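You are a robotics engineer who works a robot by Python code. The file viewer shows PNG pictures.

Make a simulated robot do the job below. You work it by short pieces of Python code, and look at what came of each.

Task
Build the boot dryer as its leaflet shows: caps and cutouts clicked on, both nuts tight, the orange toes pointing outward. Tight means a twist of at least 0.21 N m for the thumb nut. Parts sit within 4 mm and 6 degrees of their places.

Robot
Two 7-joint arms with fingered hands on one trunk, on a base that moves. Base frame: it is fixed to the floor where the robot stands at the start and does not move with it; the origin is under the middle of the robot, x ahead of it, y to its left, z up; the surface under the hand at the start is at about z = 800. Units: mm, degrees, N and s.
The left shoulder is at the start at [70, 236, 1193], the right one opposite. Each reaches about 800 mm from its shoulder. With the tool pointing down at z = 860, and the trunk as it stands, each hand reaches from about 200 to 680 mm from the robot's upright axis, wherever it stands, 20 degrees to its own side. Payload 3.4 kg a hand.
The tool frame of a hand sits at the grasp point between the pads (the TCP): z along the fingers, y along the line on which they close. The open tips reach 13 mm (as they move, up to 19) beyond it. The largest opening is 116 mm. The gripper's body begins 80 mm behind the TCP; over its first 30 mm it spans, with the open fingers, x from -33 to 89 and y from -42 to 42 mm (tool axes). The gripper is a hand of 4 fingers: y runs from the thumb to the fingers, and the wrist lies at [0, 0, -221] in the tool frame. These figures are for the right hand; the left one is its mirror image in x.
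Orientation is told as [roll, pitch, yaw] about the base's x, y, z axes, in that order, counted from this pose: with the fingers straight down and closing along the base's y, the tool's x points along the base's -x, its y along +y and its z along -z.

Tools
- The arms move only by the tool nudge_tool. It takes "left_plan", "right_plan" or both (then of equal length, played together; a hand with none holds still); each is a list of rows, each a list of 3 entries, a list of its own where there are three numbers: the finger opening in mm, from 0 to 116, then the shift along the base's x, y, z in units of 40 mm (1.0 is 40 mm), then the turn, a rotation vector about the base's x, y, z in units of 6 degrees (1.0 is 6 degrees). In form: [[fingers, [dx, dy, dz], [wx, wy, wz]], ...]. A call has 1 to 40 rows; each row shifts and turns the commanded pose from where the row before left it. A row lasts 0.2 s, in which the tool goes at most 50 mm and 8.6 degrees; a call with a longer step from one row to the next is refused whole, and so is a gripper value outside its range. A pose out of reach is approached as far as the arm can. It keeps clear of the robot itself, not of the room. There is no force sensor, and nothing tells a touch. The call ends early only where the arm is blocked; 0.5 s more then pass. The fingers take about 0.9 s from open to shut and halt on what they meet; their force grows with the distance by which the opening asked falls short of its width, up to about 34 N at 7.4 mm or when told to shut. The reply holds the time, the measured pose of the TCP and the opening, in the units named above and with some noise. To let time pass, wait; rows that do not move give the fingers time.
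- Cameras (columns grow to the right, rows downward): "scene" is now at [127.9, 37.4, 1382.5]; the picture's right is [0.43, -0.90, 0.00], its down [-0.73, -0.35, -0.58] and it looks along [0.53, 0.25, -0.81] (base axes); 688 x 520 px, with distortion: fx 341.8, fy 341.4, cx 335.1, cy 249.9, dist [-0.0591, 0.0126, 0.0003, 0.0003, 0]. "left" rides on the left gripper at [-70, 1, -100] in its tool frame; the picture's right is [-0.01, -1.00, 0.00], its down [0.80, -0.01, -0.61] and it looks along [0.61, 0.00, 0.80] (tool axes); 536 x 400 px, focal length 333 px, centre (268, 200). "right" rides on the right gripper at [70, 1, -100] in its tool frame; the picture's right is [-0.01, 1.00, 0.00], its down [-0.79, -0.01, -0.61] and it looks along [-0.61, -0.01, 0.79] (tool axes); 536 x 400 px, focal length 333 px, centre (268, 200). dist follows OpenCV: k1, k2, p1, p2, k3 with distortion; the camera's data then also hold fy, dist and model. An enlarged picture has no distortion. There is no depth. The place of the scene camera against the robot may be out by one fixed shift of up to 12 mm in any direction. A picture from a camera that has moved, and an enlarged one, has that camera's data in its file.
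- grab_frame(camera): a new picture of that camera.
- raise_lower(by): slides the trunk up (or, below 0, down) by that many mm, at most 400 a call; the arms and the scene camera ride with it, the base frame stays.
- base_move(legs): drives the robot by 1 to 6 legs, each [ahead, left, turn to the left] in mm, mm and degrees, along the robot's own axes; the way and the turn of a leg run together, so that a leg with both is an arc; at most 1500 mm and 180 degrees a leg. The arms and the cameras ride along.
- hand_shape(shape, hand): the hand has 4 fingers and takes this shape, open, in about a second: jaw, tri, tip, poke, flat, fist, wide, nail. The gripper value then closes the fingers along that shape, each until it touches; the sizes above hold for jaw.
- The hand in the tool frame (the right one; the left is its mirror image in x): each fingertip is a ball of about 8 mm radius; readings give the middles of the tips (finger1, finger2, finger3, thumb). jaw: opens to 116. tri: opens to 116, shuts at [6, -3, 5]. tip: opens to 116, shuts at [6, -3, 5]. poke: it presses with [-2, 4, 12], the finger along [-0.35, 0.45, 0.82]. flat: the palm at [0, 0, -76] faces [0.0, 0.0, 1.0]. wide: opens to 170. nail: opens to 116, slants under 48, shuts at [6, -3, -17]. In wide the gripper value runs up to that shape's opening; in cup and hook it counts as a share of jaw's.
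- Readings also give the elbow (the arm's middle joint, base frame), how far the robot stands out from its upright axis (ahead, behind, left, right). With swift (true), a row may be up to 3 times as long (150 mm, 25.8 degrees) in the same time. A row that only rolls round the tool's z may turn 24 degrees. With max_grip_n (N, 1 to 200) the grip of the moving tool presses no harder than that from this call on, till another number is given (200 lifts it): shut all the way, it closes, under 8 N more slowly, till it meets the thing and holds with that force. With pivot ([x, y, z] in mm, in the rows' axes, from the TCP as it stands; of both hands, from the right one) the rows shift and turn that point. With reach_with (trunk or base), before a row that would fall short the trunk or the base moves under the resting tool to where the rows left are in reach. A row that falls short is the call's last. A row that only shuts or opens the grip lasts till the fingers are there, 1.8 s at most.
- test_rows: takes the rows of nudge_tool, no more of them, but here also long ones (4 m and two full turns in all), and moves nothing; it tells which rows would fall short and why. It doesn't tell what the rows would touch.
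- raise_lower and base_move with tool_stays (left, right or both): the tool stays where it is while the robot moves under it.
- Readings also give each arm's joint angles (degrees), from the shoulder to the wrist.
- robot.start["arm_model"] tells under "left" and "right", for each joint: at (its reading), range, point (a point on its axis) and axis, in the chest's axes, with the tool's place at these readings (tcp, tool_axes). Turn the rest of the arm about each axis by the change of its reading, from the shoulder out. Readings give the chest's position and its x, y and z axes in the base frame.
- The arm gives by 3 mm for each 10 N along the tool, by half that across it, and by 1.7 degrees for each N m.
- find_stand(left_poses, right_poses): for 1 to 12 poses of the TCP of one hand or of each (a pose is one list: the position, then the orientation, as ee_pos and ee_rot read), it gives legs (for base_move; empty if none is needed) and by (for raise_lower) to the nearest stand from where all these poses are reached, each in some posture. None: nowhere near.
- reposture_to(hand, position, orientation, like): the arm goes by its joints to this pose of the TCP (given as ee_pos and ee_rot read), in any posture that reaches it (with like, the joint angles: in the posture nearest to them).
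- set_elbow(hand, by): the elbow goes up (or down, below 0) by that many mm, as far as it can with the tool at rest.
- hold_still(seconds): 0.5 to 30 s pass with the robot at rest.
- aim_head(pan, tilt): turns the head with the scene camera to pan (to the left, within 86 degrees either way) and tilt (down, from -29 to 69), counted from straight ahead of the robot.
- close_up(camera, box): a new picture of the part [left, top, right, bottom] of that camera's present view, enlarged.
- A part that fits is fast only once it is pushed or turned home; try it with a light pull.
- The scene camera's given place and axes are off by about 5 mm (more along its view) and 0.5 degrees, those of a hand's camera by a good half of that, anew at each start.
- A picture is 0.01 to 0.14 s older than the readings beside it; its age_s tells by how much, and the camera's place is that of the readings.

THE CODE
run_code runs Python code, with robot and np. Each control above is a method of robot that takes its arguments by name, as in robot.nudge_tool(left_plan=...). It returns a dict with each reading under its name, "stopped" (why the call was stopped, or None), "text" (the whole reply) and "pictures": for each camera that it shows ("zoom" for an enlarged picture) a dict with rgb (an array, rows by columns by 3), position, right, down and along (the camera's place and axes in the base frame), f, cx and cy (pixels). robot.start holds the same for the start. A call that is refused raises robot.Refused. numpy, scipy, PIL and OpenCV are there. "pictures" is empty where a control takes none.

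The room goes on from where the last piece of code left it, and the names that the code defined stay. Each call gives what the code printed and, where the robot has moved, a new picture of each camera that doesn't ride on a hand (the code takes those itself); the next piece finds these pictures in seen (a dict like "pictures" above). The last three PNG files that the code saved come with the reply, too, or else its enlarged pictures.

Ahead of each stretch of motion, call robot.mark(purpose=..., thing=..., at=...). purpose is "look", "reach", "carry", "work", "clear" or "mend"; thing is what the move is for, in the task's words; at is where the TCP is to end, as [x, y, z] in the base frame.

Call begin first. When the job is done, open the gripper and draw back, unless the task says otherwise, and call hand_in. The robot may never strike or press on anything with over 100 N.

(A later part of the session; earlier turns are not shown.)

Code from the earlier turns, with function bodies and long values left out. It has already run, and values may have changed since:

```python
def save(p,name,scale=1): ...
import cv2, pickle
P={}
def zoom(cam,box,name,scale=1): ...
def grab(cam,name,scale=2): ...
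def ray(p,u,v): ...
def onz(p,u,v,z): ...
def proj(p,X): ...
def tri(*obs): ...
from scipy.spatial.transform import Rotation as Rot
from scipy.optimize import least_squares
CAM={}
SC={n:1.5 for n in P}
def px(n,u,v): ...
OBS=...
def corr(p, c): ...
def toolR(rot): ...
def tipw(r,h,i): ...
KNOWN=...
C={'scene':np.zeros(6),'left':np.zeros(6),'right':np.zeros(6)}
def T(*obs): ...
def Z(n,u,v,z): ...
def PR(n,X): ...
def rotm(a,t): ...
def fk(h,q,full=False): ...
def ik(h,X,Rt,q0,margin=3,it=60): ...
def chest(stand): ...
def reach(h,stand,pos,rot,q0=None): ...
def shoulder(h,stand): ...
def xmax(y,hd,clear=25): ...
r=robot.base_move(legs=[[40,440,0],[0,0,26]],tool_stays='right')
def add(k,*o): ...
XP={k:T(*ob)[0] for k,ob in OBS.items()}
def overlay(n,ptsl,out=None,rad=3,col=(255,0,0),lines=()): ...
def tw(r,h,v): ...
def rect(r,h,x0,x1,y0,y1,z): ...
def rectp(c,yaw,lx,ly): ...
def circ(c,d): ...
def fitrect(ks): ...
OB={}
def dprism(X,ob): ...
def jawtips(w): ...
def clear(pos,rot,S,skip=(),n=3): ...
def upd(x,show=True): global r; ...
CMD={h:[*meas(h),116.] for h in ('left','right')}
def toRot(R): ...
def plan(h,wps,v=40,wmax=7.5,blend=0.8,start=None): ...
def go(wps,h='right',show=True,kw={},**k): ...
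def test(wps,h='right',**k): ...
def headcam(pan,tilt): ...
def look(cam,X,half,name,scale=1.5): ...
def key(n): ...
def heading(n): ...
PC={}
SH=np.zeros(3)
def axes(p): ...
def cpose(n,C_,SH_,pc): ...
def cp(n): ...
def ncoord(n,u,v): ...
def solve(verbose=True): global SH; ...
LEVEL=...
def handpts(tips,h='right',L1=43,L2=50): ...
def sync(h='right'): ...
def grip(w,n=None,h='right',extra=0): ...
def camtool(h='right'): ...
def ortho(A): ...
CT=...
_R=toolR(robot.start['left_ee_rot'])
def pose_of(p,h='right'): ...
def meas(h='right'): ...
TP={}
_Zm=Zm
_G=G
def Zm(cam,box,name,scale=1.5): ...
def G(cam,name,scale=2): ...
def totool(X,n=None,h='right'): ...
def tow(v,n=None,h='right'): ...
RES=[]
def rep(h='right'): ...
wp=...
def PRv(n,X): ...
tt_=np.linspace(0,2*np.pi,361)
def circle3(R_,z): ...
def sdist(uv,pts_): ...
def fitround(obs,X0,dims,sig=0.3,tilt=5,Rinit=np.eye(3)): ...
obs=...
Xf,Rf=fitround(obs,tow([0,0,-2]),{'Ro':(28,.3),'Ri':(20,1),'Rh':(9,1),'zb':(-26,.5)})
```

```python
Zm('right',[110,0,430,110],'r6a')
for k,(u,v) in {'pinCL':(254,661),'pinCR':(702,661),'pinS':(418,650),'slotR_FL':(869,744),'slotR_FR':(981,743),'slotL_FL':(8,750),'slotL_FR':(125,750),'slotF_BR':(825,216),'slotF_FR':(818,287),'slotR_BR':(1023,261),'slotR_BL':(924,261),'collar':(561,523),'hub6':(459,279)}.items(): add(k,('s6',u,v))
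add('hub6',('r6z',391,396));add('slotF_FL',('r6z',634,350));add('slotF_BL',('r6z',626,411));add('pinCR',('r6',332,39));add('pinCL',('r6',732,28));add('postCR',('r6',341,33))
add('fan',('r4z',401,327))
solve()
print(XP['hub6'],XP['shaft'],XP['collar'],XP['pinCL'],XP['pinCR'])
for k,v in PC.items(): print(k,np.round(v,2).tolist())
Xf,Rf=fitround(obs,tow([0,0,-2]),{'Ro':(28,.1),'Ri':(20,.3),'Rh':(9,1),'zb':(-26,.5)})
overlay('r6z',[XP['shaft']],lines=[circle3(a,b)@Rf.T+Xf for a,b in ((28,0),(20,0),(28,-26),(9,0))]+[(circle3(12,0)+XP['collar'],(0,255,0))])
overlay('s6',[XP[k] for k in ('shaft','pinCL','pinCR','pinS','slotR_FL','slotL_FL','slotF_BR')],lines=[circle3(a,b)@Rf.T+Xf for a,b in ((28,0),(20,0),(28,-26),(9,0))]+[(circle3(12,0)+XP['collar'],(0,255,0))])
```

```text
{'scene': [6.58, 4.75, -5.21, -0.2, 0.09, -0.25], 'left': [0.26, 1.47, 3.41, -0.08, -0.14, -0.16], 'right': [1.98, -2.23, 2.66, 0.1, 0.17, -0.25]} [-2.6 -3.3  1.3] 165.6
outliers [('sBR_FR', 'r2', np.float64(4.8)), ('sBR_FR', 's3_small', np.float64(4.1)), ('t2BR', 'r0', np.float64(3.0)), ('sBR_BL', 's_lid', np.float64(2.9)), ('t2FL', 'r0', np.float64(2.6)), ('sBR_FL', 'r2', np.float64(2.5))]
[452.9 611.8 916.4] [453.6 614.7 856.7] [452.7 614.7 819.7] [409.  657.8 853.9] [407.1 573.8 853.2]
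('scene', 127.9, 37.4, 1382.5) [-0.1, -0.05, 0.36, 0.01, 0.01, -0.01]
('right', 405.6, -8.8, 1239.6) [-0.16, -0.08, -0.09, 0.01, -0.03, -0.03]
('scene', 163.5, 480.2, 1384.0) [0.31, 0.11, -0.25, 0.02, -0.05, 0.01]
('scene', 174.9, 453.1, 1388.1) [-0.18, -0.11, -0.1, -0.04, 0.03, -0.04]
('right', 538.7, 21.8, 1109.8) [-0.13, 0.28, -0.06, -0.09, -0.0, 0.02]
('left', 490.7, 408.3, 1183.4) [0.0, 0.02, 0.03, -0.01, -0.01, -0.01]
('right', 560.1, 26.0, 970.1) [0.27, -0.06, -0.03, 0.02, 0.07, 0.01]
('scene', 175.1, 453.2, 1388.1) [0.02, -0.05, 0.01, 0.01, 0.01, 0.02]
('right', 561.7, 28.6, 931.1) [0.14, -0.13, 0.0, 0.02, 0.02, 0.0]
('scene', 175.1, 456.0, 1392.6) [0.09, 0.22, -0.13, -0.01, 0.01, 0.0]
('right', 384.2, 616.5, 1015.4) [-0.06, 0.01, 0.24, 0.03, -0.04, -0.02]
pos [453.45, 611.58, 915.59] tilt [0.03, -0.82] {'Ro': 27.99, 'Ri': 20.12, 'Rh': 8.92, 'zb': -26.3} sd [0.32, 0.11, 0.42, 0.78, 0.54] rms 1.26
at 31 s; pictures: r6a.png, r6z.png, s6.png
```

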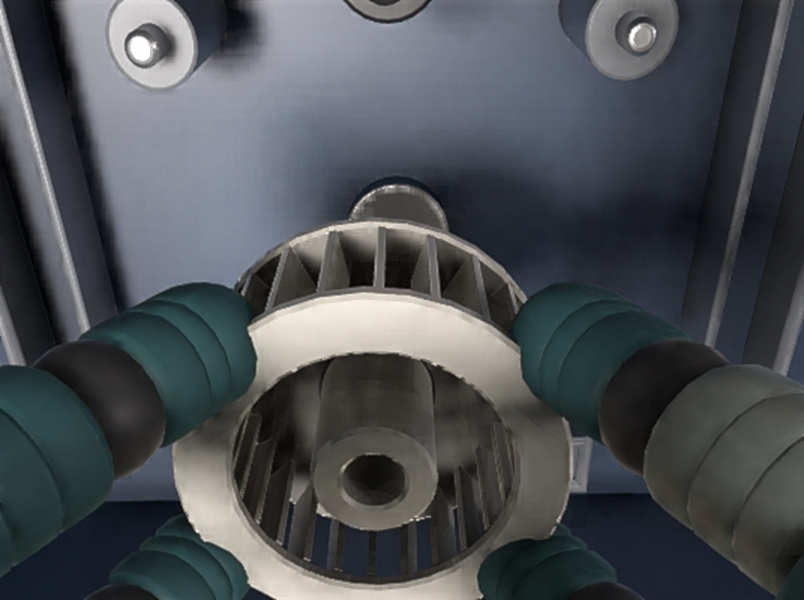

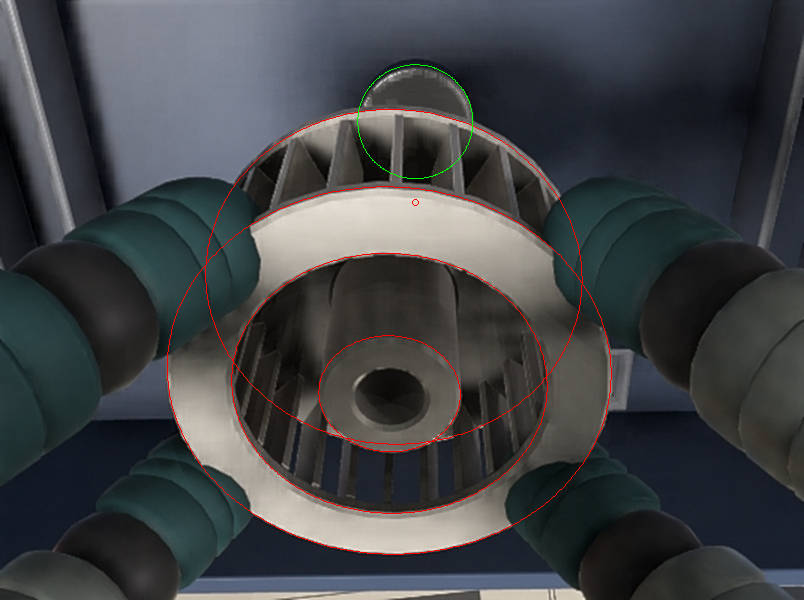

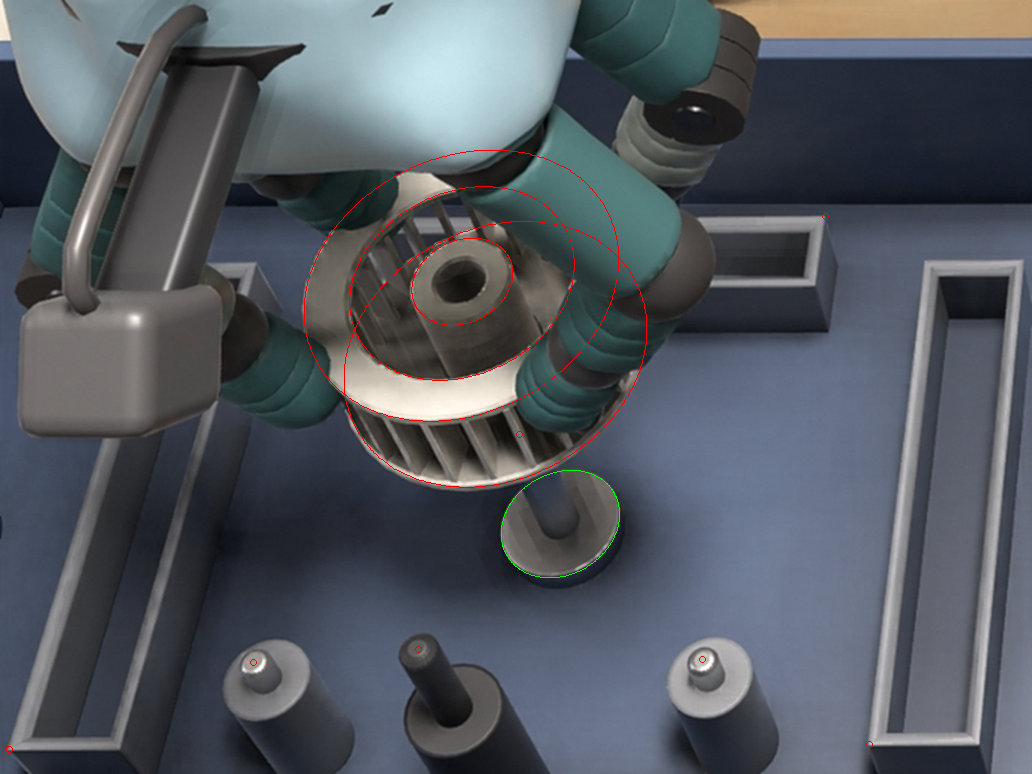

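```python
HELD={}
def hold(X,R=np.eye(3),n=None,h='right'):
    p,Rt=TP[n][h] if n else meas(h);HELD[h]=(Rt.T@(np.array(X)-p),Rt.T@R)
def part(h='right'):
    p,Rt=meas(h);return p+Rt@HELD[h][0],Rt@HELD[h][1]
def tool_for(X,R=np.eye(3),h='right'):
    Rt=R@HELD[h][1].T;return np.array(X,float)-Rt@HELD[h][0],Rt
def put(X,R=np.eye(3),v=12,h='right',w=None,via=(),blend=0.5,kw={}):
    sync(h);wp=[]
    for a in via:
        p,Rt=tool_for(a[0],R,h);wp.append((p,Rt,None,a[1]))
    p,Rt=tool_for(X,R,h);go(wp+[(p,Rt,w,v)],h=h,blend=blend,show=False,kw=kw);rep(h)
    a,b=part(h);print('  part',np.round(a,2).tolist(),'err',np.round(a-X,2).tolist(),'rot err',np.round(np.degrees(Rot.from_matrix(b@R.T).as_rotvec()),2).tolist())
hold([453.3,611.65,915.8],Rot.from_rotvec(np.radians([0,-0.3,0])).as_matrix())
SHAFT=np.array([453.3,614.7])
put([*SHAFT,856.7+26+3],v=14)
look('right',tow([0,0,25]),60,'r7z');look('scene',tow([0,0,30]),60,'s7')
Xf,Rf=part()
for n in ('r7z','s7'): overlay(n,[XP[k] for k in ('shaft','pinCL','pinCR','pinS')],lines=[circle3(a,b)@Rf.T+Xf for a,b in ((28,0),(28,-26),(9,0))]+[(circle3(12,0)+XP['collar'],(0,255,0))])
```

```text
t 32.4 right [454.3 615.8 884.8] [-0.15, -0.19, -2.43] w 34.5 q [90, 16, -106, 90, 90, -74, 12] stopped None ["right joints allow a turn about the tool's z of: [160.0, -180.0]"]
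  part [453.74, 614.64, 885.3] err [0.44, -0.06, -0.4] rot err [-0.09, -0.38, 0.04]
at 32 s; pictures: scene, r7z.png, s7.png
```

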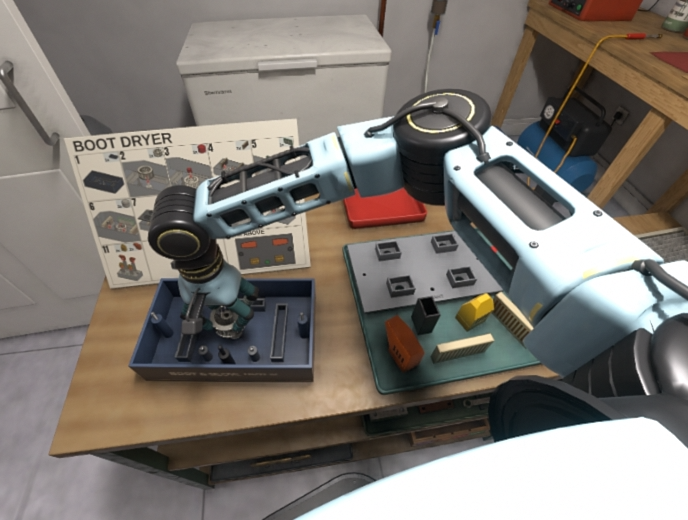

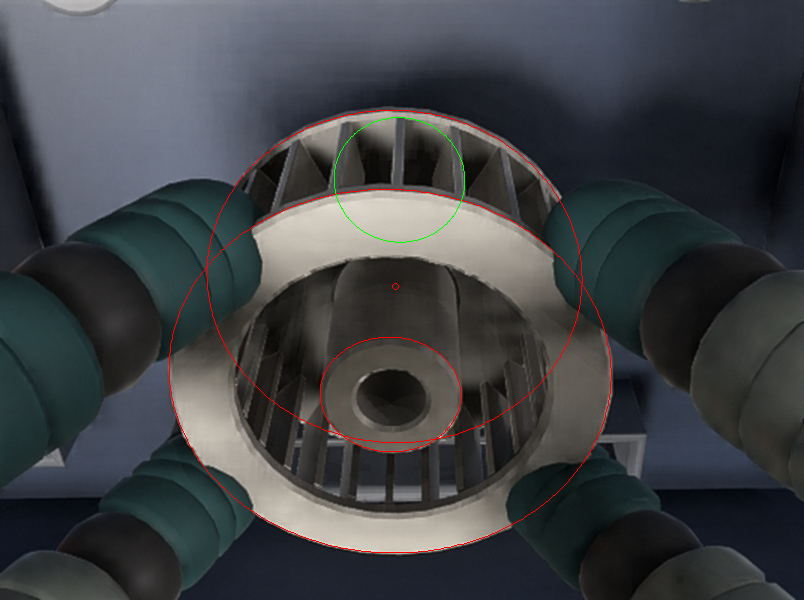

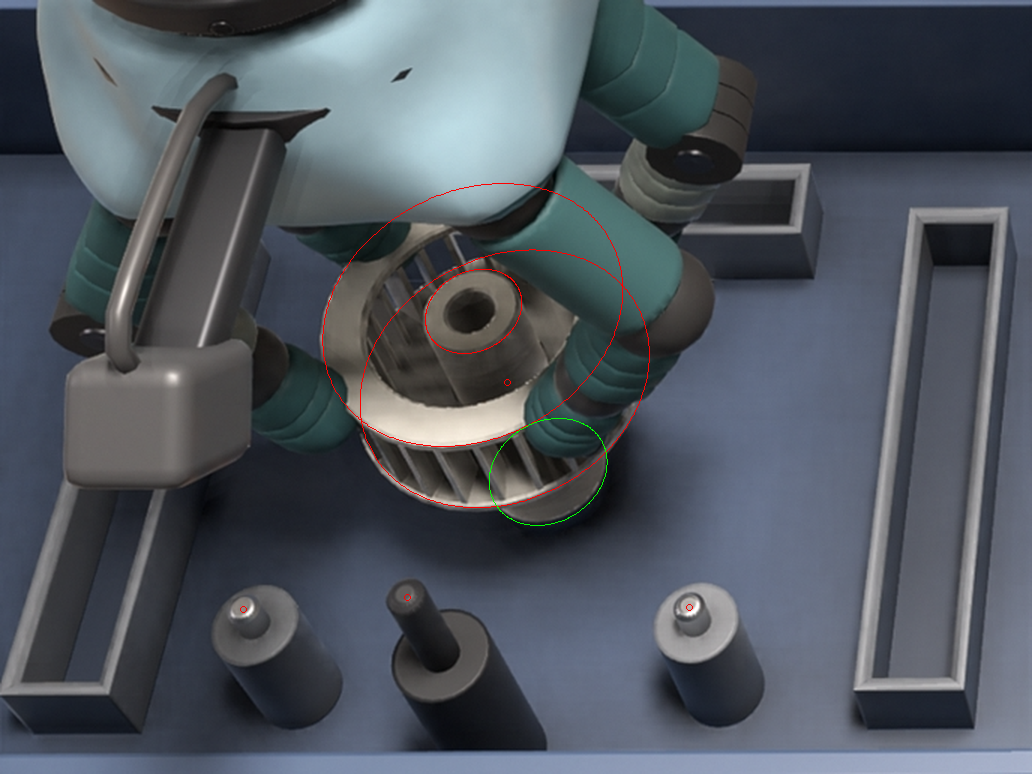

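```python
Xf,Rf=part()
put([SHAFT[0]+0.1,SHAFT[1],874],Rf,v=4)
look('right',tow([0,0,25]),60,'r8z')
def shift(n1,n2,box):
    a=cv2.cvtColor(P[n1]['rgb'],cv2.COLOR_RGB2GRAY).astype(np.float32);b=cv2.cvtColor(P[n2]['rgb'],cv2.COLOR_RGB2GRAY).astype(np.float32)
    l,t,r_,bt=[int(x/SC[n1]) for x in box];m=cv2.matchTemplate(b,a[t:bt,l:r_],cv2.TM_CCOEFF_NORMED);_,mx,_,loc=cv2.minMaxLoc(m)
    return (loc[0]-l,loc[1]-t),round(mx,2)
print(shift('r7z','r8z',[310,330,470,460]))
```

```text
t 34.1 right [453.6 617.6 873.8] [-0.18, -0.26, -2.42] w 34.5 q [89, 15, -107, 89, 89, -73, 12] stopped None ["right joints allow a turn about the tool's z of: [160.0, -180.0]"]
  part [452.95, 616.51, 874.28] err [-0.45, 1.81, 0.28] rot err [-0.03, -0.06, 0.01]
((0, 0), 0.94)
at 34 s; pictures: scene, r8z.png
```

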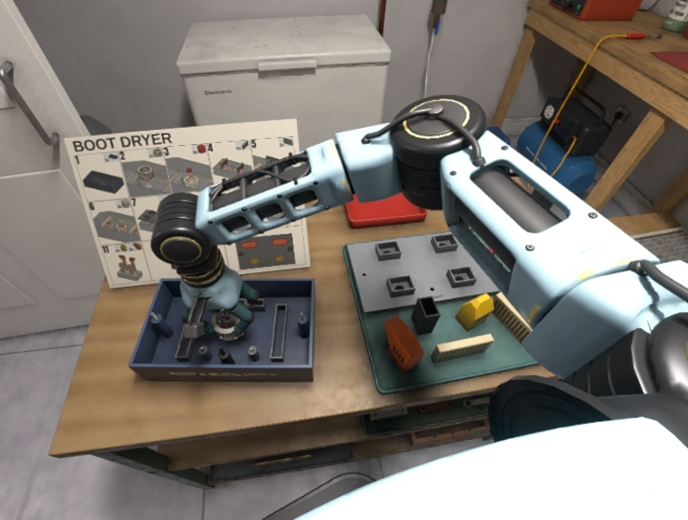

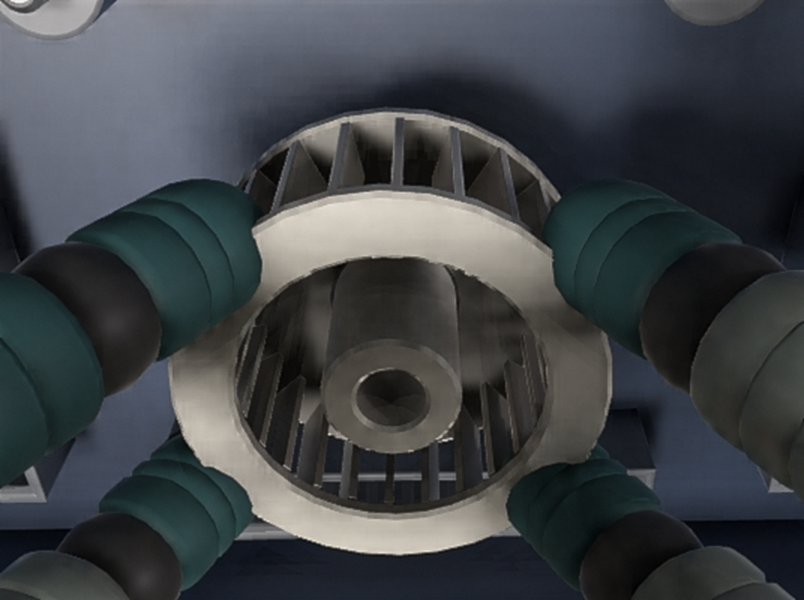

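```python
look('scene',tow([0,0,25]),60,'s8')
Xf,Rf=part()
for n in ('s8',): overlay(n,[XP[k] for k in ('shaft','pinCL','pinCR','pinS','slotR_FL','slotR_FR','slotR_BR','slotL_FL')],lines=[circle3(a,b)@Rf.T+Xf for a,b in ((28,0),(28,-26),(9,0))]+[(circle3(12,0)+XP['collar'],(0,255,0))])
print(P['s8']['position'],P['s7']['position'],r['chest position'],r['robot x, y, heading'])
Zm('right',[110,0,430,110],'r8a');overlay('r8a',[XP[k] for k in ('pinCL','pinCR','postCR')],lines=[circle3(9,0)+XP['postCR']])
```

```text
[ 175.3  455.7 1392.5] [ 175.1  456.1 1392.6] [43.5, 437.3, 1197.5] [39.8, 434.6, 25.0]
at 34 s; pictures: s8.png, r8a.png
```

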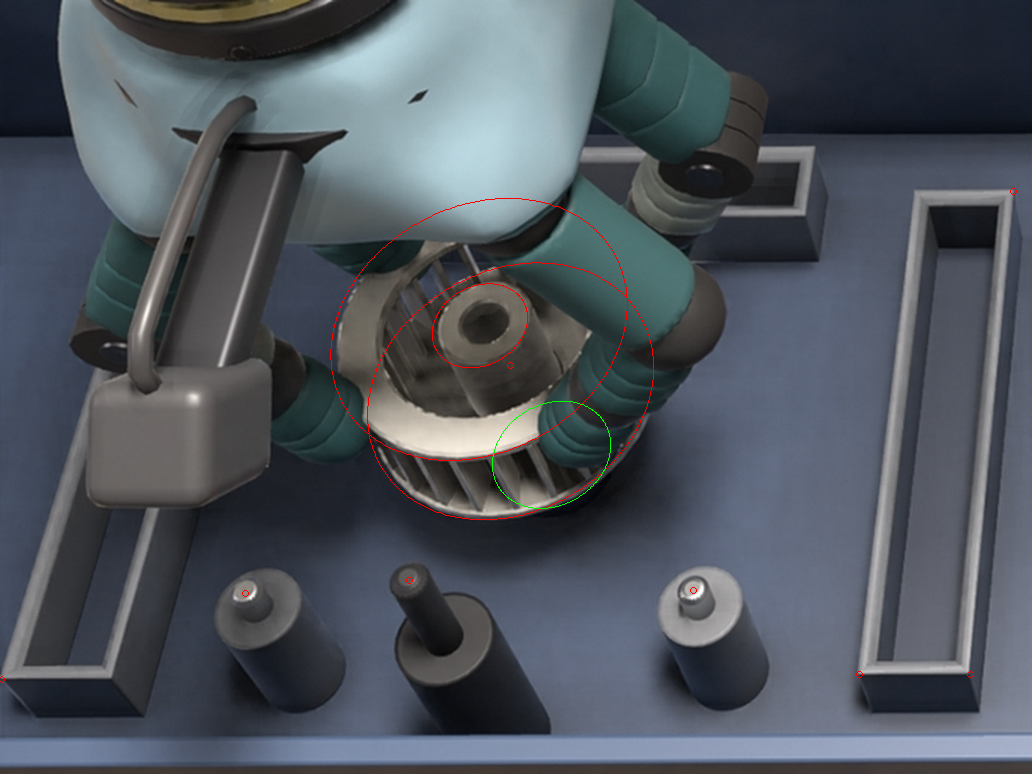

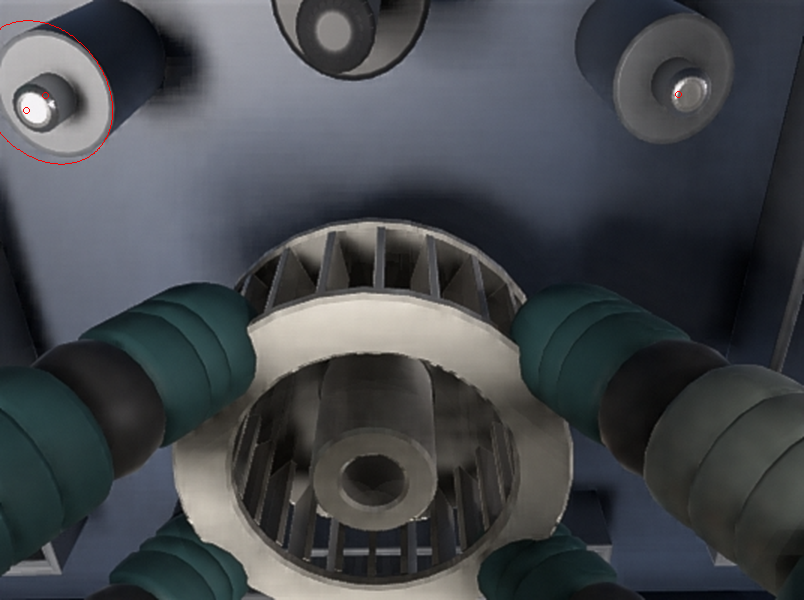

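```python
def rel(d,rv=(0,0,0),w=None,v=8,h='right',blend=0.5,kw={},show=True):
    p,R,_=CMD[h]
    return go([(p+np.array(d,float),Rot.from_rotvec(np.radians(rv)).as_matrix()@R,w,v)],h=h,blend=blend,kw=kw,show=show)
sync()
rel([0.2,-1.7,-28.6],v=7)
print(part()[0])
look('right',tow([0,0,25]),60,'r9z');look('scene',tow([0,0,25]),60,'s9')
print(shift('r7z','r9z',[310,330,470,460]))
Xf,Rf=part()
for n in ('s9',): overlay(n,[XP[k] for k in ('shaft','pinCL','pinCR','pinS','slotR_FL','slotR_FR','slotR_BR','slotL_FL')],lines=[circle3(a,b)@Rf.T+Xf for a,b in ((28,0),(28,-26),(9,0))])
overlay('r9z',[XP['shaft']],lines=[circle3(4,-1)+XP['shaft']])
```

```text
t 36.2 right [452.8 614.4 846.7] [-0.16, -0.14, -2.41] w 34.5 q [86, 14, -108, 87, 87, -71, 11] stopped None ["right joints allow a turn about the tool's z of: [160.0, -180.0]"]
  err [-0.9 -1.5  1.4] rows 7
[452.2 613.3 847.1]
((0, 0), 0.54)
at 36 s; pictures: scene, s9.png, r9z.png
```

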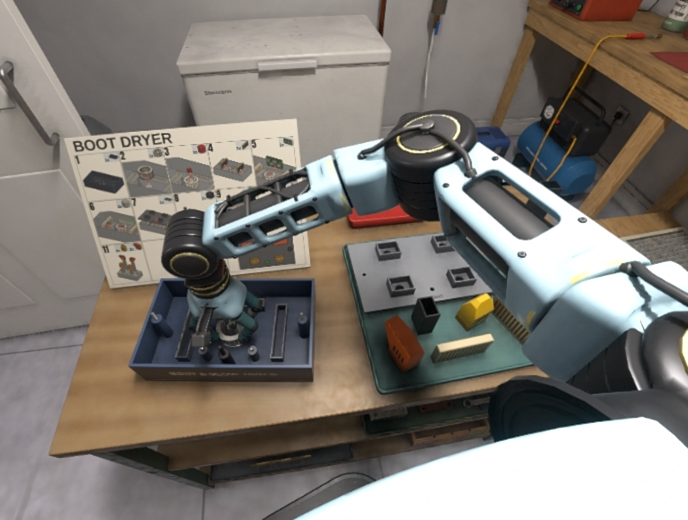

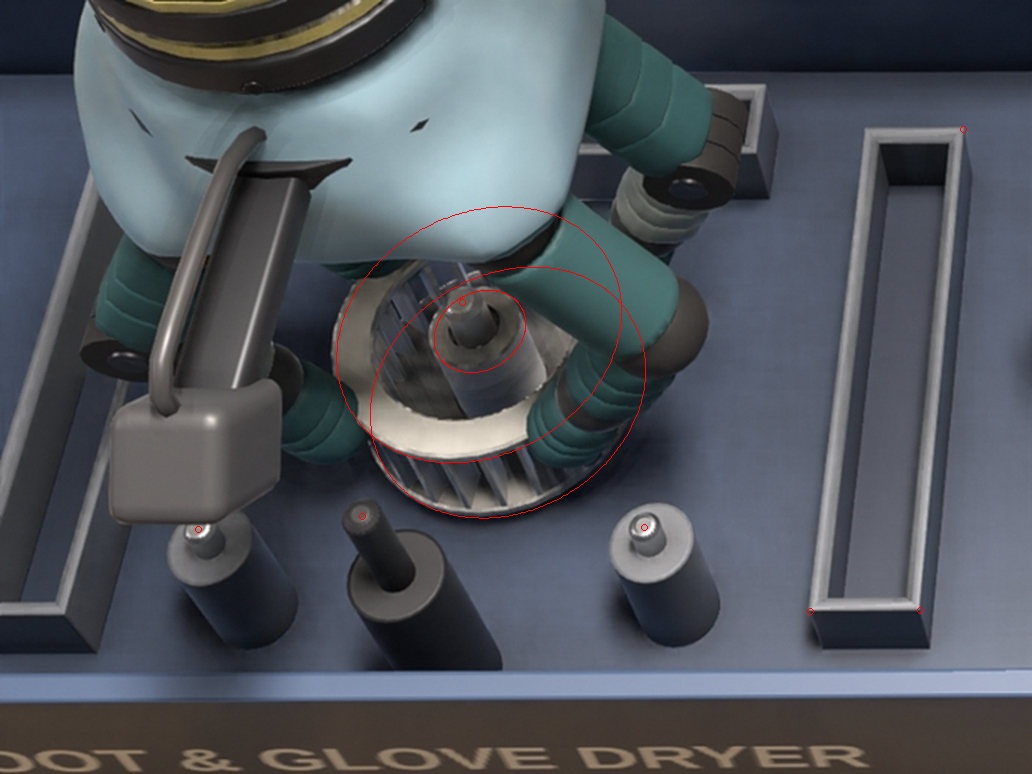

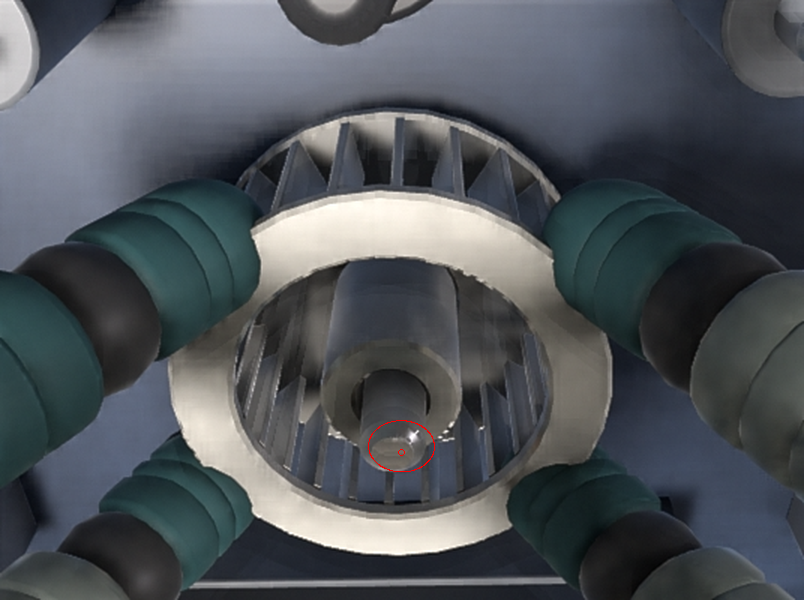

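```python
rel([0,0.3,-1.2],v=4,blend=0.2,show=False)
robot.mark(purpose='clear',thing='fan wheel',at=[454,600,930])
grip(56)
p,R,_=CMD['right']
go([(p+[0,0,40],None,60,20),([470,560,945],None,90)])
look('scene',[453,615,840],60,'s10');look('right',[440,615,850],90,'r10')
robot.mark(purpose='reach',thing='red cap',at=[638.7,72.3,821])
upd(robot.hand_shape(shape='tri',hand='right'));CMD['right'][2]=116.;print(r['right_fingertips'])
```

```text
t 38.5 right [454.  614.6 844.7] [-0.26, 0.38, -2.52] w 56.2 q [86, 14, -108, 87, 87, -71, 11] stopped None ["right joints allow a turn about the tool's z of: [160.0, -180.0]"]
  tips [[18.7, 36.5, 4.1], [-19.1, 35.2, 6.0], [-18.3, -36.3, 5.6], [18.9, -36.3, 5.6]]
t 40.7 right [470.7 558.  944.6] [-0.08, 0.36, -2.43] w 89.7 q [99, 29, -104, 102, 96, -78, 9] stopped None ["right joints allow a turn about the tool's z of: [160.0, -180.0]"]
  err [ 0.7 -2.  -0.4] rows 8
t 41.6 right [470.5 558.  944.5] [-0.14, 0.38, -2.43] w 116.2 q [99, 29, -104, 102, 96, -78, 9] stopped None []
[[19.4, 65.1, 4.3], [-19.0, 65.6, 4.9], [-18.5, -65.4, 5.4], [19.0, -65.7, 5.2]]
at 42 s; pictures: scene, s10.png, r10.png
```

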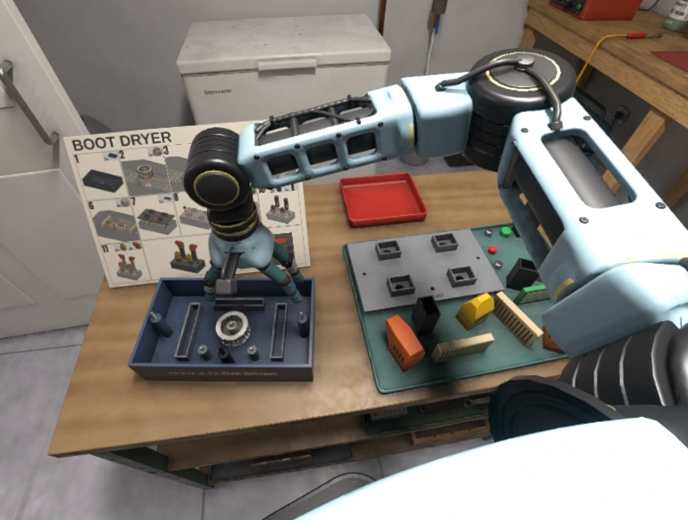

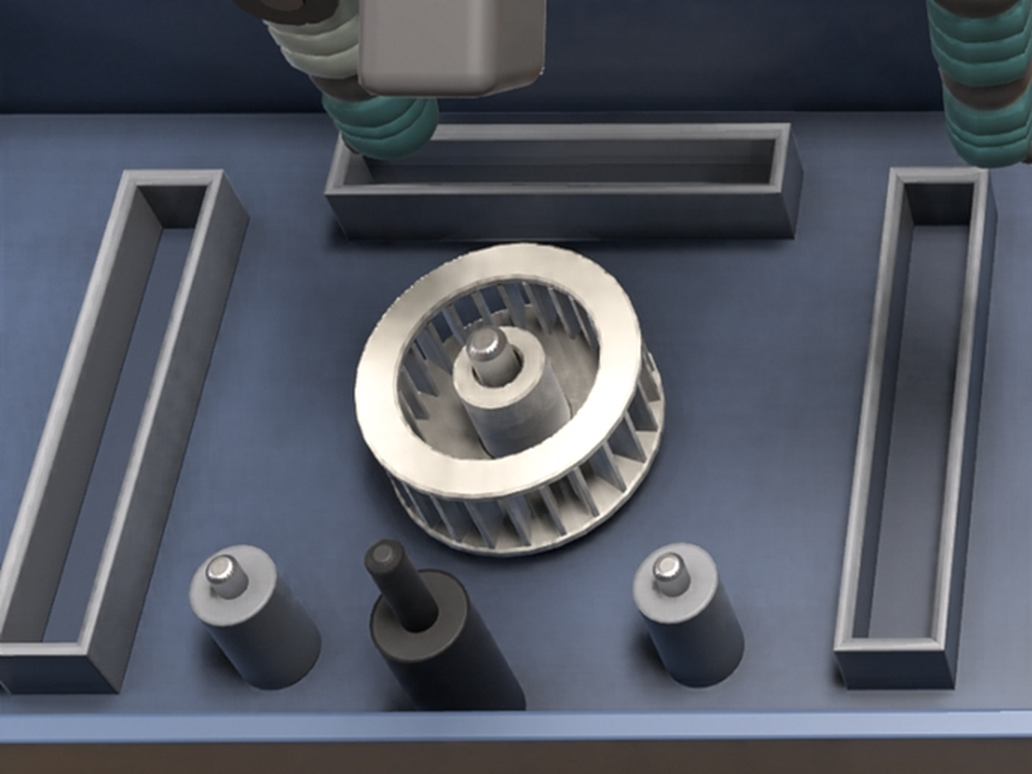

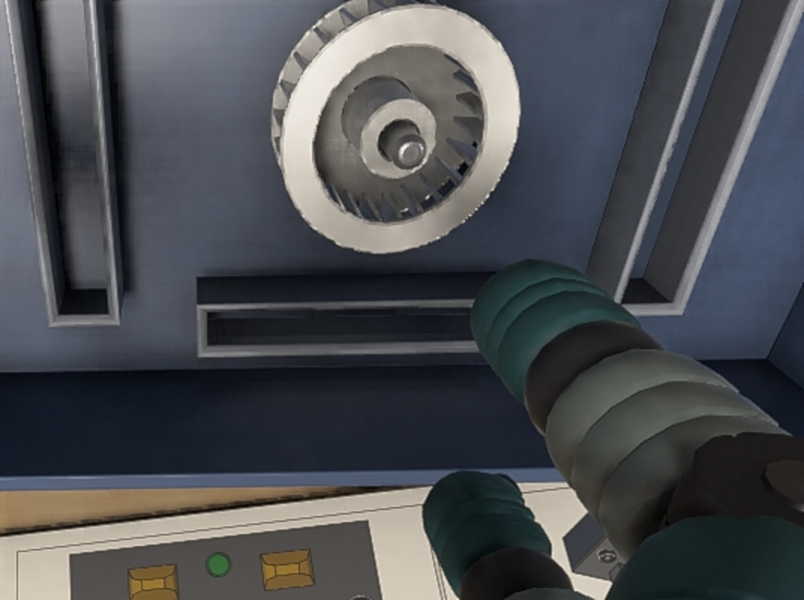

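```python
for k,(u,v) in {'hub10':(499,366),'shaft':(484,338),'pinCL':(221,568),'pinCR':(667,564),'pinS':(384,553),'slotR_FL':(834,650),'slotR_FR':(945,650),'slotR_BL':(889,168),'slotF_BR':(790,123),'slotF_FR':(781,192),'slotF_FL':(324,194),'slotL_BL':(123,171),'slotL_BR':(223,170),'slotL_FR':(88,655)}.items(): add(k,('s10',u,v))
for k,(u,v) in {'hub10':(398,138),'shaft':(411,152),'slotR_BR':(49,327),'slotR_BL':(120,325),'slotF_FR':(198,306),'slotF_BR':(198,358),'slotL_BL':(684,314)}.items(): add(k,('r10',u,v))
import inspect
src=inspect.getsource(solve) if False else None
SG={'scene':[.7,.7,.7,.1,.1,.1],'left':[.7,.7,.7,.12,.12,.12],'right':[.7,.7,.7,.12,.12,.12]}
def solve(verbose=True):
    global SH
    L=[(i,o[0],ncoord(*o)) for i,(k,ob) in enumerate(OBS.items()) if len(ob)>1 for o in ob]
    Kn=[(k[0],ncoord(*k[:3]),k[3]) for k in KNOWN]
    rep_={}
    for n in [l[1] for l in L]+[k[0] for k in Kn]: rep_.setdefault(key(n),n)
    keys=list(rep_);ki={k:i for i,k in enumerate(keys)}
    pi=np.array([l[0] for l in L]);ci=np.array([ki[key(l[1])] for l in L]);dd=np.array([l[2] for l in L])
    kci=np.array([ki[key(k[0])] for k in Kn]);kd=np.array([k[1] for k in Kn]);kX=np.array([k[2] for k in Kn])
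    A0=np.array([axes(P[rep_[k]]) for k in keys]);o0=np.array([P[rep_[k]]['position'] for k in keys],float)
    cam=np.array([['scene','left','right'].index(k[0]) for k in keys]);Rh=np.array([rotm([0,0,1],np.radians(heading(rep_[k])))*(k[0]=='scene') for k in keys])
    sg=np.array([SG[k[0]] for k in keys])
    npt=len(OBS);names=list(OBS)
    XA=np.array([T(*ob)[0] if len(ob)>1 else np.zeros(3) for ob in OBS.values()])
    w=1/(0.10+np.linalg.norm(XA[pi]-o0[ci],axis=1)*0.0004)
    def pts_(x):
        c=x[:18].reshape(3,6)[cam]+x[21:].reshape(-1,6)
        o=o0+np.einsum('nij,nj->ni',A0,c[:,:3])+Rh@x[18:21];B=A0@Rot.from_rotvec(np.radians(c[:,3:])).as_matrix()
        d=np.einsum('nij,nj->ni',B[ci],dd);M=np.eye(3)-d[:,:,None]*d[:,None,:]
        A=np.zeros((npt,3,3))+1e-9*np.eye(3);b=np.zeros((npt,3));np.add.at(A,pi,M*w[:,None,None]**2);np.add.at(b,pi,np.einsum('nij,nj->ni',M,o[ci])*w[:,None]**2)
        X=np.linalg.solve(A,b[...,None])[...,0]
        e=np.einsum('nij,nj->ni',M,X[pi]-o[ci])*w[:,None]
        d2=np.einsum('nij,nj->ni',B[kci],kd);v=kX-o[kci];e2=(v-d2*(v*d2).sum(1)[:,None])/2
        return X,e,e2
    LV=[[names.index(k) for k in g] for g in LEVEL]
    def res(x):
        X,e,e2=pts_(x);ex=[(X[g,2]-X[g,2].mean())/0.3 for g in LV]
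        return np.concatenate([x[:3]/4,x[3:6]/0.4,x[6:9]/2.2,x[9:12]/0.25,x[12:15]/2.2,x[15:18]/0.25,x[18:21]/6,(x[21:].reshape(-1,6)/sg).ravel(),e.ravel(),e2.ravel()]+ex)
    x0=np.concatenate([C['scene'],C['left'],C['right'],SH]+[PC.get(k,np.zeros(6)) for k in keys])
    s=least_squares(res,x0,loss='soft_l1',f_scale=1.5,max_nfev=25);x=s.x
    C['scene'],C['left'],C['right'],SH=x[:6],x[6:12],x[12:18],x[18:21]
    for k,i in ki.items(): PC[k]=x[21+6*i:27+6*i]
    X,e,e2=pts_(x)
    for i,k in enumerate(names):
        if len(OBS[k])>1: XP[k]=X[i]
    if verbose:
        print({k:np.round(v,2).tolist() for k,v in C.items()},SH,round(s.cost,1))
        en=np.linalg.norm(e,axis=1)
        print('outliers',[(names[pi[j]],L[j][1],round(float(en[j]),1)) for j in np.argsort(-en)[:8] if en[j]>2.5])
OBS['sBR_FR']=[o for o in OBS['sBR_FR'] if o[0]!='r2']
solve()
for k in ['hub10','shaft','collar','pinCL','pinCR','red','cut1','cut2']: print(k,XP[k])
go([([520,400,960],None,80),([625,90,950],None,34),([632,74,900],None,30,25)])
print(r['right_fingertips'])
G('right','r11');look('scene',tow([0,0,0]),110,'s11')
```

```text
{'scene': [6.56, 4.79, -4.76, -0.18, 0.11, -0.25], 'left': [0.29, 0.78, 3.3, -0.05, -0.14, -0.15], 'right': [2.18, -1.73, 3.39, 0.19, 0.18, -0.17]} [-2.3 -3.2  0.9] 191.1
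outliers [('t2BR', 'r0', 3.4), ('sBR_BR', 's2_tray2', 3.1), ('sBR_BL', 's_lid', 3.0), ('sFR_FL', 's2_tray2', 2.8), ('t2FL', 'r0', 2.7), ('h1FL', 's2_tray2', 2.6)]
hub10 [452.5 613.1 848.9]
shaft [453.6 614.3 857.4]
collar [453.3 614.6 819.4]
pinCL [409.8 657.8 853.3]
pinCR [407.9 573.9 852.8]
red [639.3  72.5 817.6]
cut1 [693.2  63.8 818.3]
cut2 [597.8  74.5 819.2]
t 46.3 right [631.7  72.  897.7] [-0.18, 0.27, -2.47] w 30.2 q [93, 91, -106, 83, 92, -77, -70] stopped None ["right joints allow a turn about the tool's z of: [240.0, -100.0]"]
  err [-0.3 -2.  -2.3] rows 18
[[19.2, 23.5, 5.4], [-19.2, 23.0, 5.3], [-19.5, -23.3, 4.8], [18.7, -22.9, 3.5]]
at 46 s; pictures: scene, r11.png, s11.png
```

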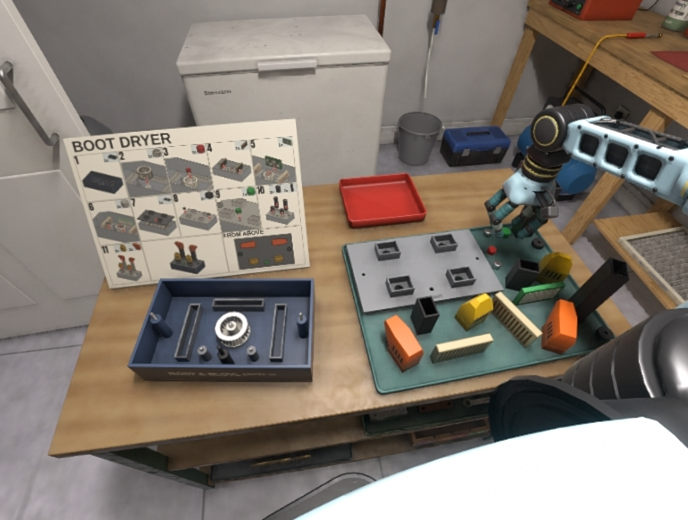

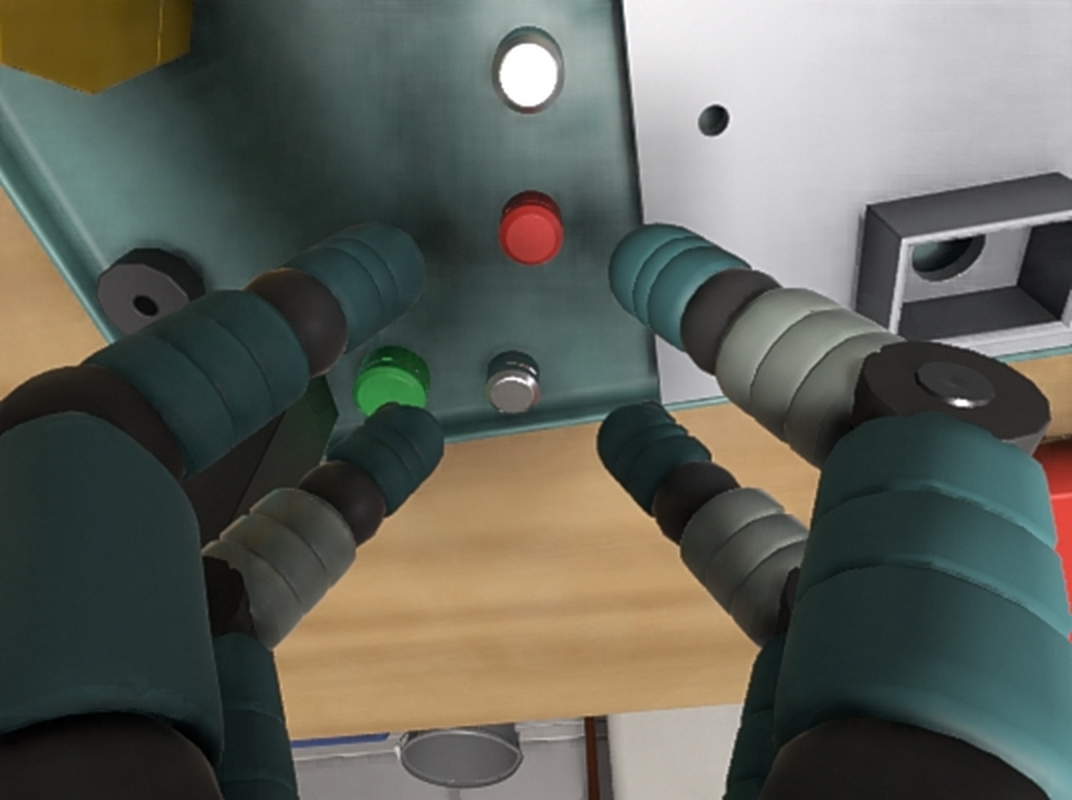

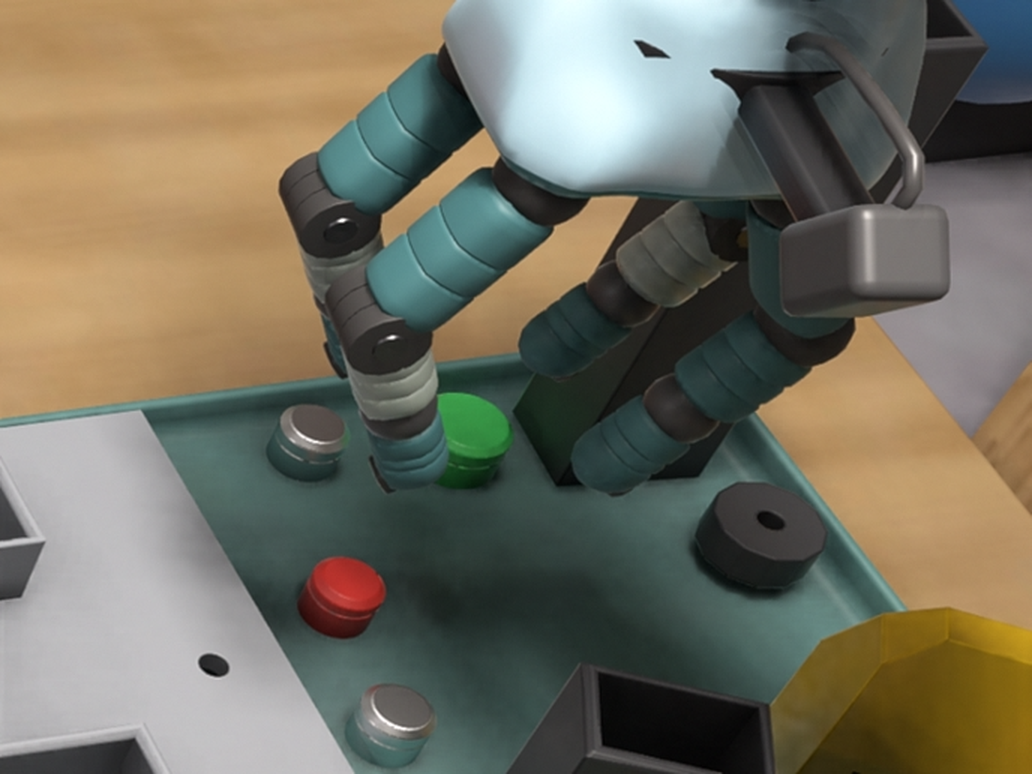

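```python
obs=[('s10','Ro',0,[(355,392),(520,243),(642,348),(470,497)]),('s10','Ri',0,[(396,385),(603,355),(510,279),(480,460)]),('s10','Ro','zb',[(500,557),(665,405),(600,522)]),
('r10','Ro',0,[(282,150),(520,105),(378,253),(425,4)]),('r10','Ri',0,[(314,150),(485,118),(385,223),(420,44)])]
Xf,Rf=fitround(obs,np.array([453.5,614.5,846]),{'Ro':(28,.1),'Ri':(20,.3),'zb':(-26,.5)})
BYAW=-1.55
def boxw(v): return np.array([453.6,614.5,0])+rotm([0,0,1],np.radians(BYAW))@np.array(v,float)
def boxl(X): return rotm([0,0,1],np.radians(-BYAW))@(np.array(X)-[453.6,614.5,0])
for k in XP:
    if k.startswith(('slot','pin','post','stud','box','shaft','collar')): print(k,boxl(XP[k]),end='; ')
OB['fan']=(circ(boxw([0,0,0]),56),819,846)
OB['wallF']=(rectp(boxw([-82.5,0,0]),BYAW,5,290),800,871);OB['wallB']=(rectp(boxw([82.5,0,0]),BYAW,5,290),800,871)
OB['wallL']=(rectp(boxw([0,142.5,0]),BYAW,170,5),800,871);OB['wallR']=(rectp(boxw([0,-142.5,0]),BYAW,170,5),800,871)
for s,nm in ((1,'L'),(-1,'R')):
    OB['post'+nm]=(circ(boxw([0,126*s,0]),18),810,871);OB['stud'+nm]=(circ(boxw([0,126*s,0]),6),871,889)
    OB['slot'+nm]=(rectp(boxw([0,82*s,0]),BYAW,107,21),810,833);OB['cpost'+nm]=(circ(boxw([-45,42*s,0]),16),810,846)
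OB['slotF']=(rectp(boxw([56,0,0]),BYAW,17,97),810,833)
OB['postS']=(circ(boxw([-58,0,0]),18),810,862);OB['pinS']=(circ(boxw([-58,0,0]),7),862,887)
OB['leaflet']=(rectp((615,695),6.3,40,440),800,1100)
def tcp_for(X,yaw,xo,z): return np.array([X[0],X[1],z])-toolR([0,0,yaw])@np.array([xo,0,0.])
def rank(X,z,w,skip,xos=(19,-19),yaws=range(-120,121,15),w2=None):
    for xo in xos:
        for yaw in yaws:
            c=clear(tcp_for(X,yaw,xo,z),[0,0,yaw],handpts(jawtips(w)),skip=skip,n=2)
            if w2 is not None: c=sorted(c+clear(tcp_for(X,yaw,xo,z),[0,0,yaw],handpts(jawtips(w2)),skip=skip,n=2))[:2]
            if c[0][0]>0: print(xo,yaw,c)
print();rank(XP['red'],821,28,('red','floor'),w2=10)
```

```text
pos [453.57, 614.01, 846.18] tilt [-0.11, 0.48] {'Ro': 27.98, 'Ri': 20.11, 'zb': -26.01} sd [0.33, 0.31, 0.99, 1.39, 1.25] rms 0.32
pinCR [-44.6 -41.8 852.8]; pinS [-57.4   0.  887.1]; studR [   0.5 -125.8  888.9]; slotR_FL [-53.3 -71.5 833.5]; slotR_FR [-53.2 -92.7 833.2]; boxFR [ -84.  -144.7  871.1]; studL [  0.5 126.3 888.2]; shaft [  0.   -0.2 857.4]; pinCL [-44.9  42.1 853.3]; slotL_FL [-53.5  92.6 833.4]; slotL_FR [-53.4  71.  833.2]; slotL_BR [ 53.1  71.4 833.7]; slotL_BL [ 53.3  92.8 833.3]; slotR_BR [ 53.6 -92.3 833.2]; slotR_BL [ 53.4 -71.3 833.3]; slotF_FL [ 47.5  48.7 833.3]; slotF_FR [ 47.9 -48.5 832.8]; slotF_BR [ 64.5 -48.5 833.8]; slotF_BL [ 64.6  48.9 833.3]; boxFL [-84.4 144.6 871.3]; boxBL [ 85.7 145.6 870.1]; boxBR [  86.2 -144.6  870.8]; collar [ -0.3   0.1 819.4]; postCR [-44.7 -41.8 844.8]; postS [-58.2  -0.2 861.9]; postR [   0.4 -125.8  871. ]; postL [  0.1 126.  871.3]; 
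19 -120 [(3.6, 'sh1'), (5.2, 'cut2')]
19 -105 [(1.6, 'cut2'), (8.2, 'cut2')]
19 -90 [(0.2, 'cut2'), (7.4, 'cut2')]
19 -75 [(2.7, 'cut2'), (6.4, 'green')]
19 -60 [(0.6, 'cut1'), (8.0, 'cut1')]
-19 60 [(3.6, 'sh1'), (5.2, 'cut2')]
-19 75 [(1.6, 'cut2'), (8.2, 'cut2')]
-19 90 [(0.2, 'cut2'), (7.4, 'cut2')]
-19 105 [(0.6, 't2'), (0.6, 't2')]
at 46 s; pictures: none, as the robot has not moved
```

```python
look('right',[639,72,815],55,'r11z');look('scene',[645,70,815],55,'s11z')
```

```text
at 46 s; pictures: r11z.png, s11z.png
```

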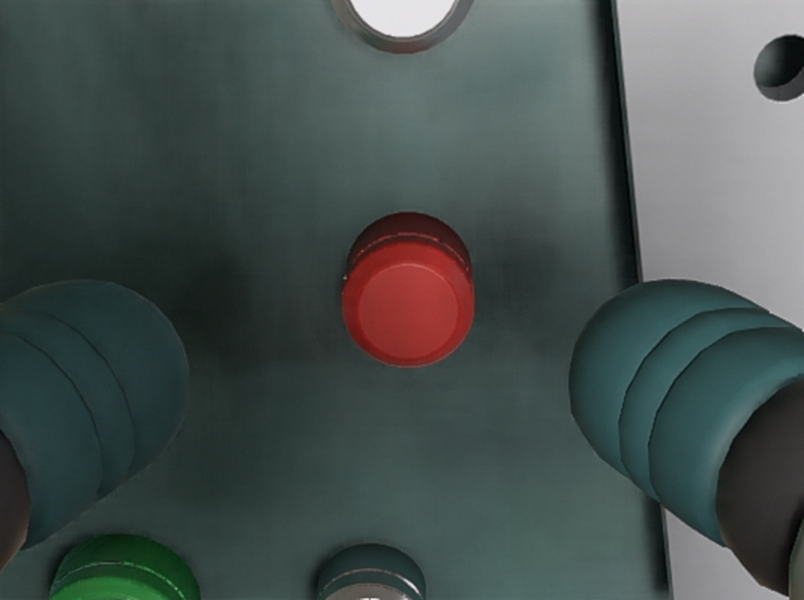

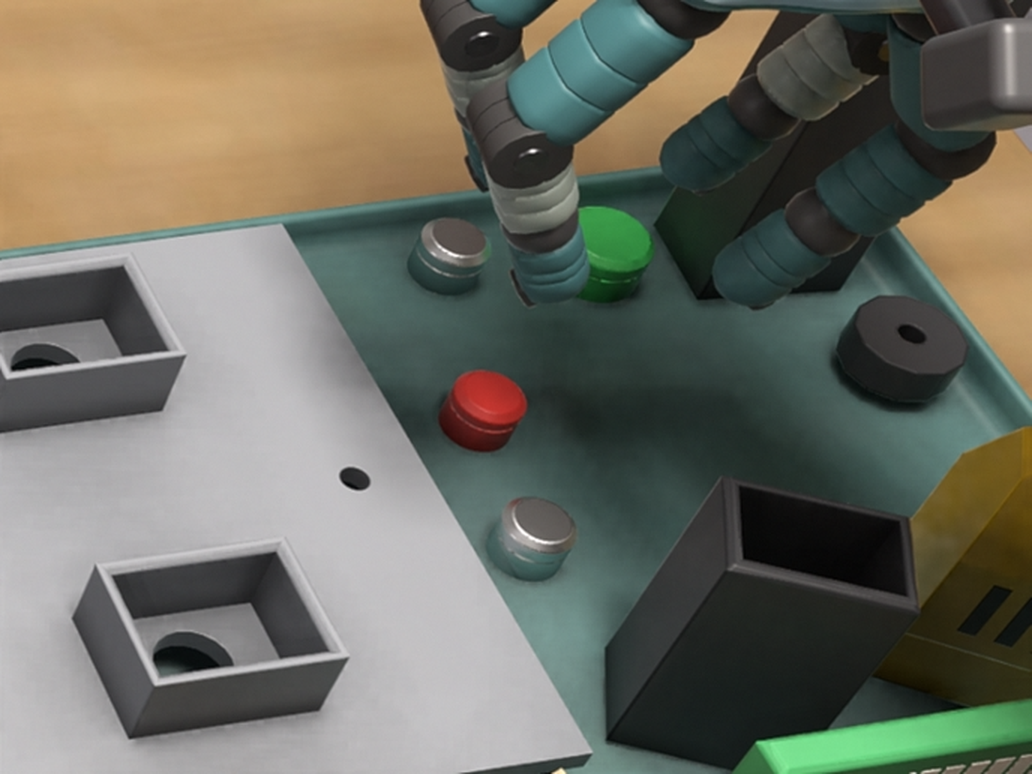

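```python
add('red',('r11z',408,311),('s11z',492,394));add('cut2',('r11',528,75),('s11z',541,519));add('cut1',('r11',513,390),('s11z',457,236));add('holeR',('r11',713,119),('s11z',355,478));add('nut1',('r11',145,305),('s11z',911,333))
solve(False);print(XP['red'],XP['cut1'],XP['cut2'],XP['nut1'],XP['holeR'])
obs=[('r11z','Rt',0,[(408,264),(357,311),(459,311),(408,358)]),('r11z','Ro','zc',[(342,303),(475,303),(408,367),(408,240)]),('r11z','Ro','zb',[(408,211),(360,234),(455,233)]),
('s11z',0,0,[(492,394)]),('s11z','Ro','zb',[(483,451),(439,417),(455,443)]),('s11z','Ro','zc',[(527,406),(495,424)])]
Xf,Rf=fitround(obs,XP['red'],{'Ro':(9,.2),'Rt':(7,1),'zb':(-12,3),'zc':(-2,1)},tilt=0.1)
```

```text
[639.7  72.6 817.6] [692.9  63.9 818.2] [597.7  74.4 819.2] [653.7 -41.5 821.7] [609.1 119.  823.5]
pos [639.86, 72.8, 818.85] tilt [-0.0, -0.0] {'Ro': 9.07, 'Rt': 6.82, 'zb': -13.0, 'zc': -2.13} sd [0.4, 0.11, 0.96, 0.1, 0.1] rms 0.55
at 46 s; pictures: none, as the robot has not moved
```

```python
RED=np.array([639.8,72.7,818.8])
print(clear(tcp_for(RED,-72,19,820),[0,0,-72],handpts(jawtips(26)),skip=('red',)))
tg=tcp_for(RED,-72,19,840)
go([(tg+[0,0,25],[0,0,-72],26),(tg,None,26,15)])
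look('right',RED,45,'r12z');look('scene',RED,55,'s12z')
print(PR('r12z',RED),totool(RED,'r12z'),r['right_fingertips'])
```

```text
[(0.0, 'floor'), (4.3, 'cut2'), (6.8, 'green')]
t 49.7 right [644.5  52.8 839.1] [0.06, 0.15, -71.92] w 27.0 q [82, 84, -107, 72, 98, -66, -7] stopped None ["right joints allow a turn about the tool's z of: [180.0, -160.0]"]
  err [-1.1 -1.8 -0.9] rows 15
[401.3 300.5] [20.3  1.6 20.4] [[19.4, 21.7, 4.4], [-18.2, 20.6, 5.1], [-19.3, -22.2, 4.4], [18.7, -20.9, 4.3]]
at 50 s; pictures: scene, r12z.png, s12z.png
```

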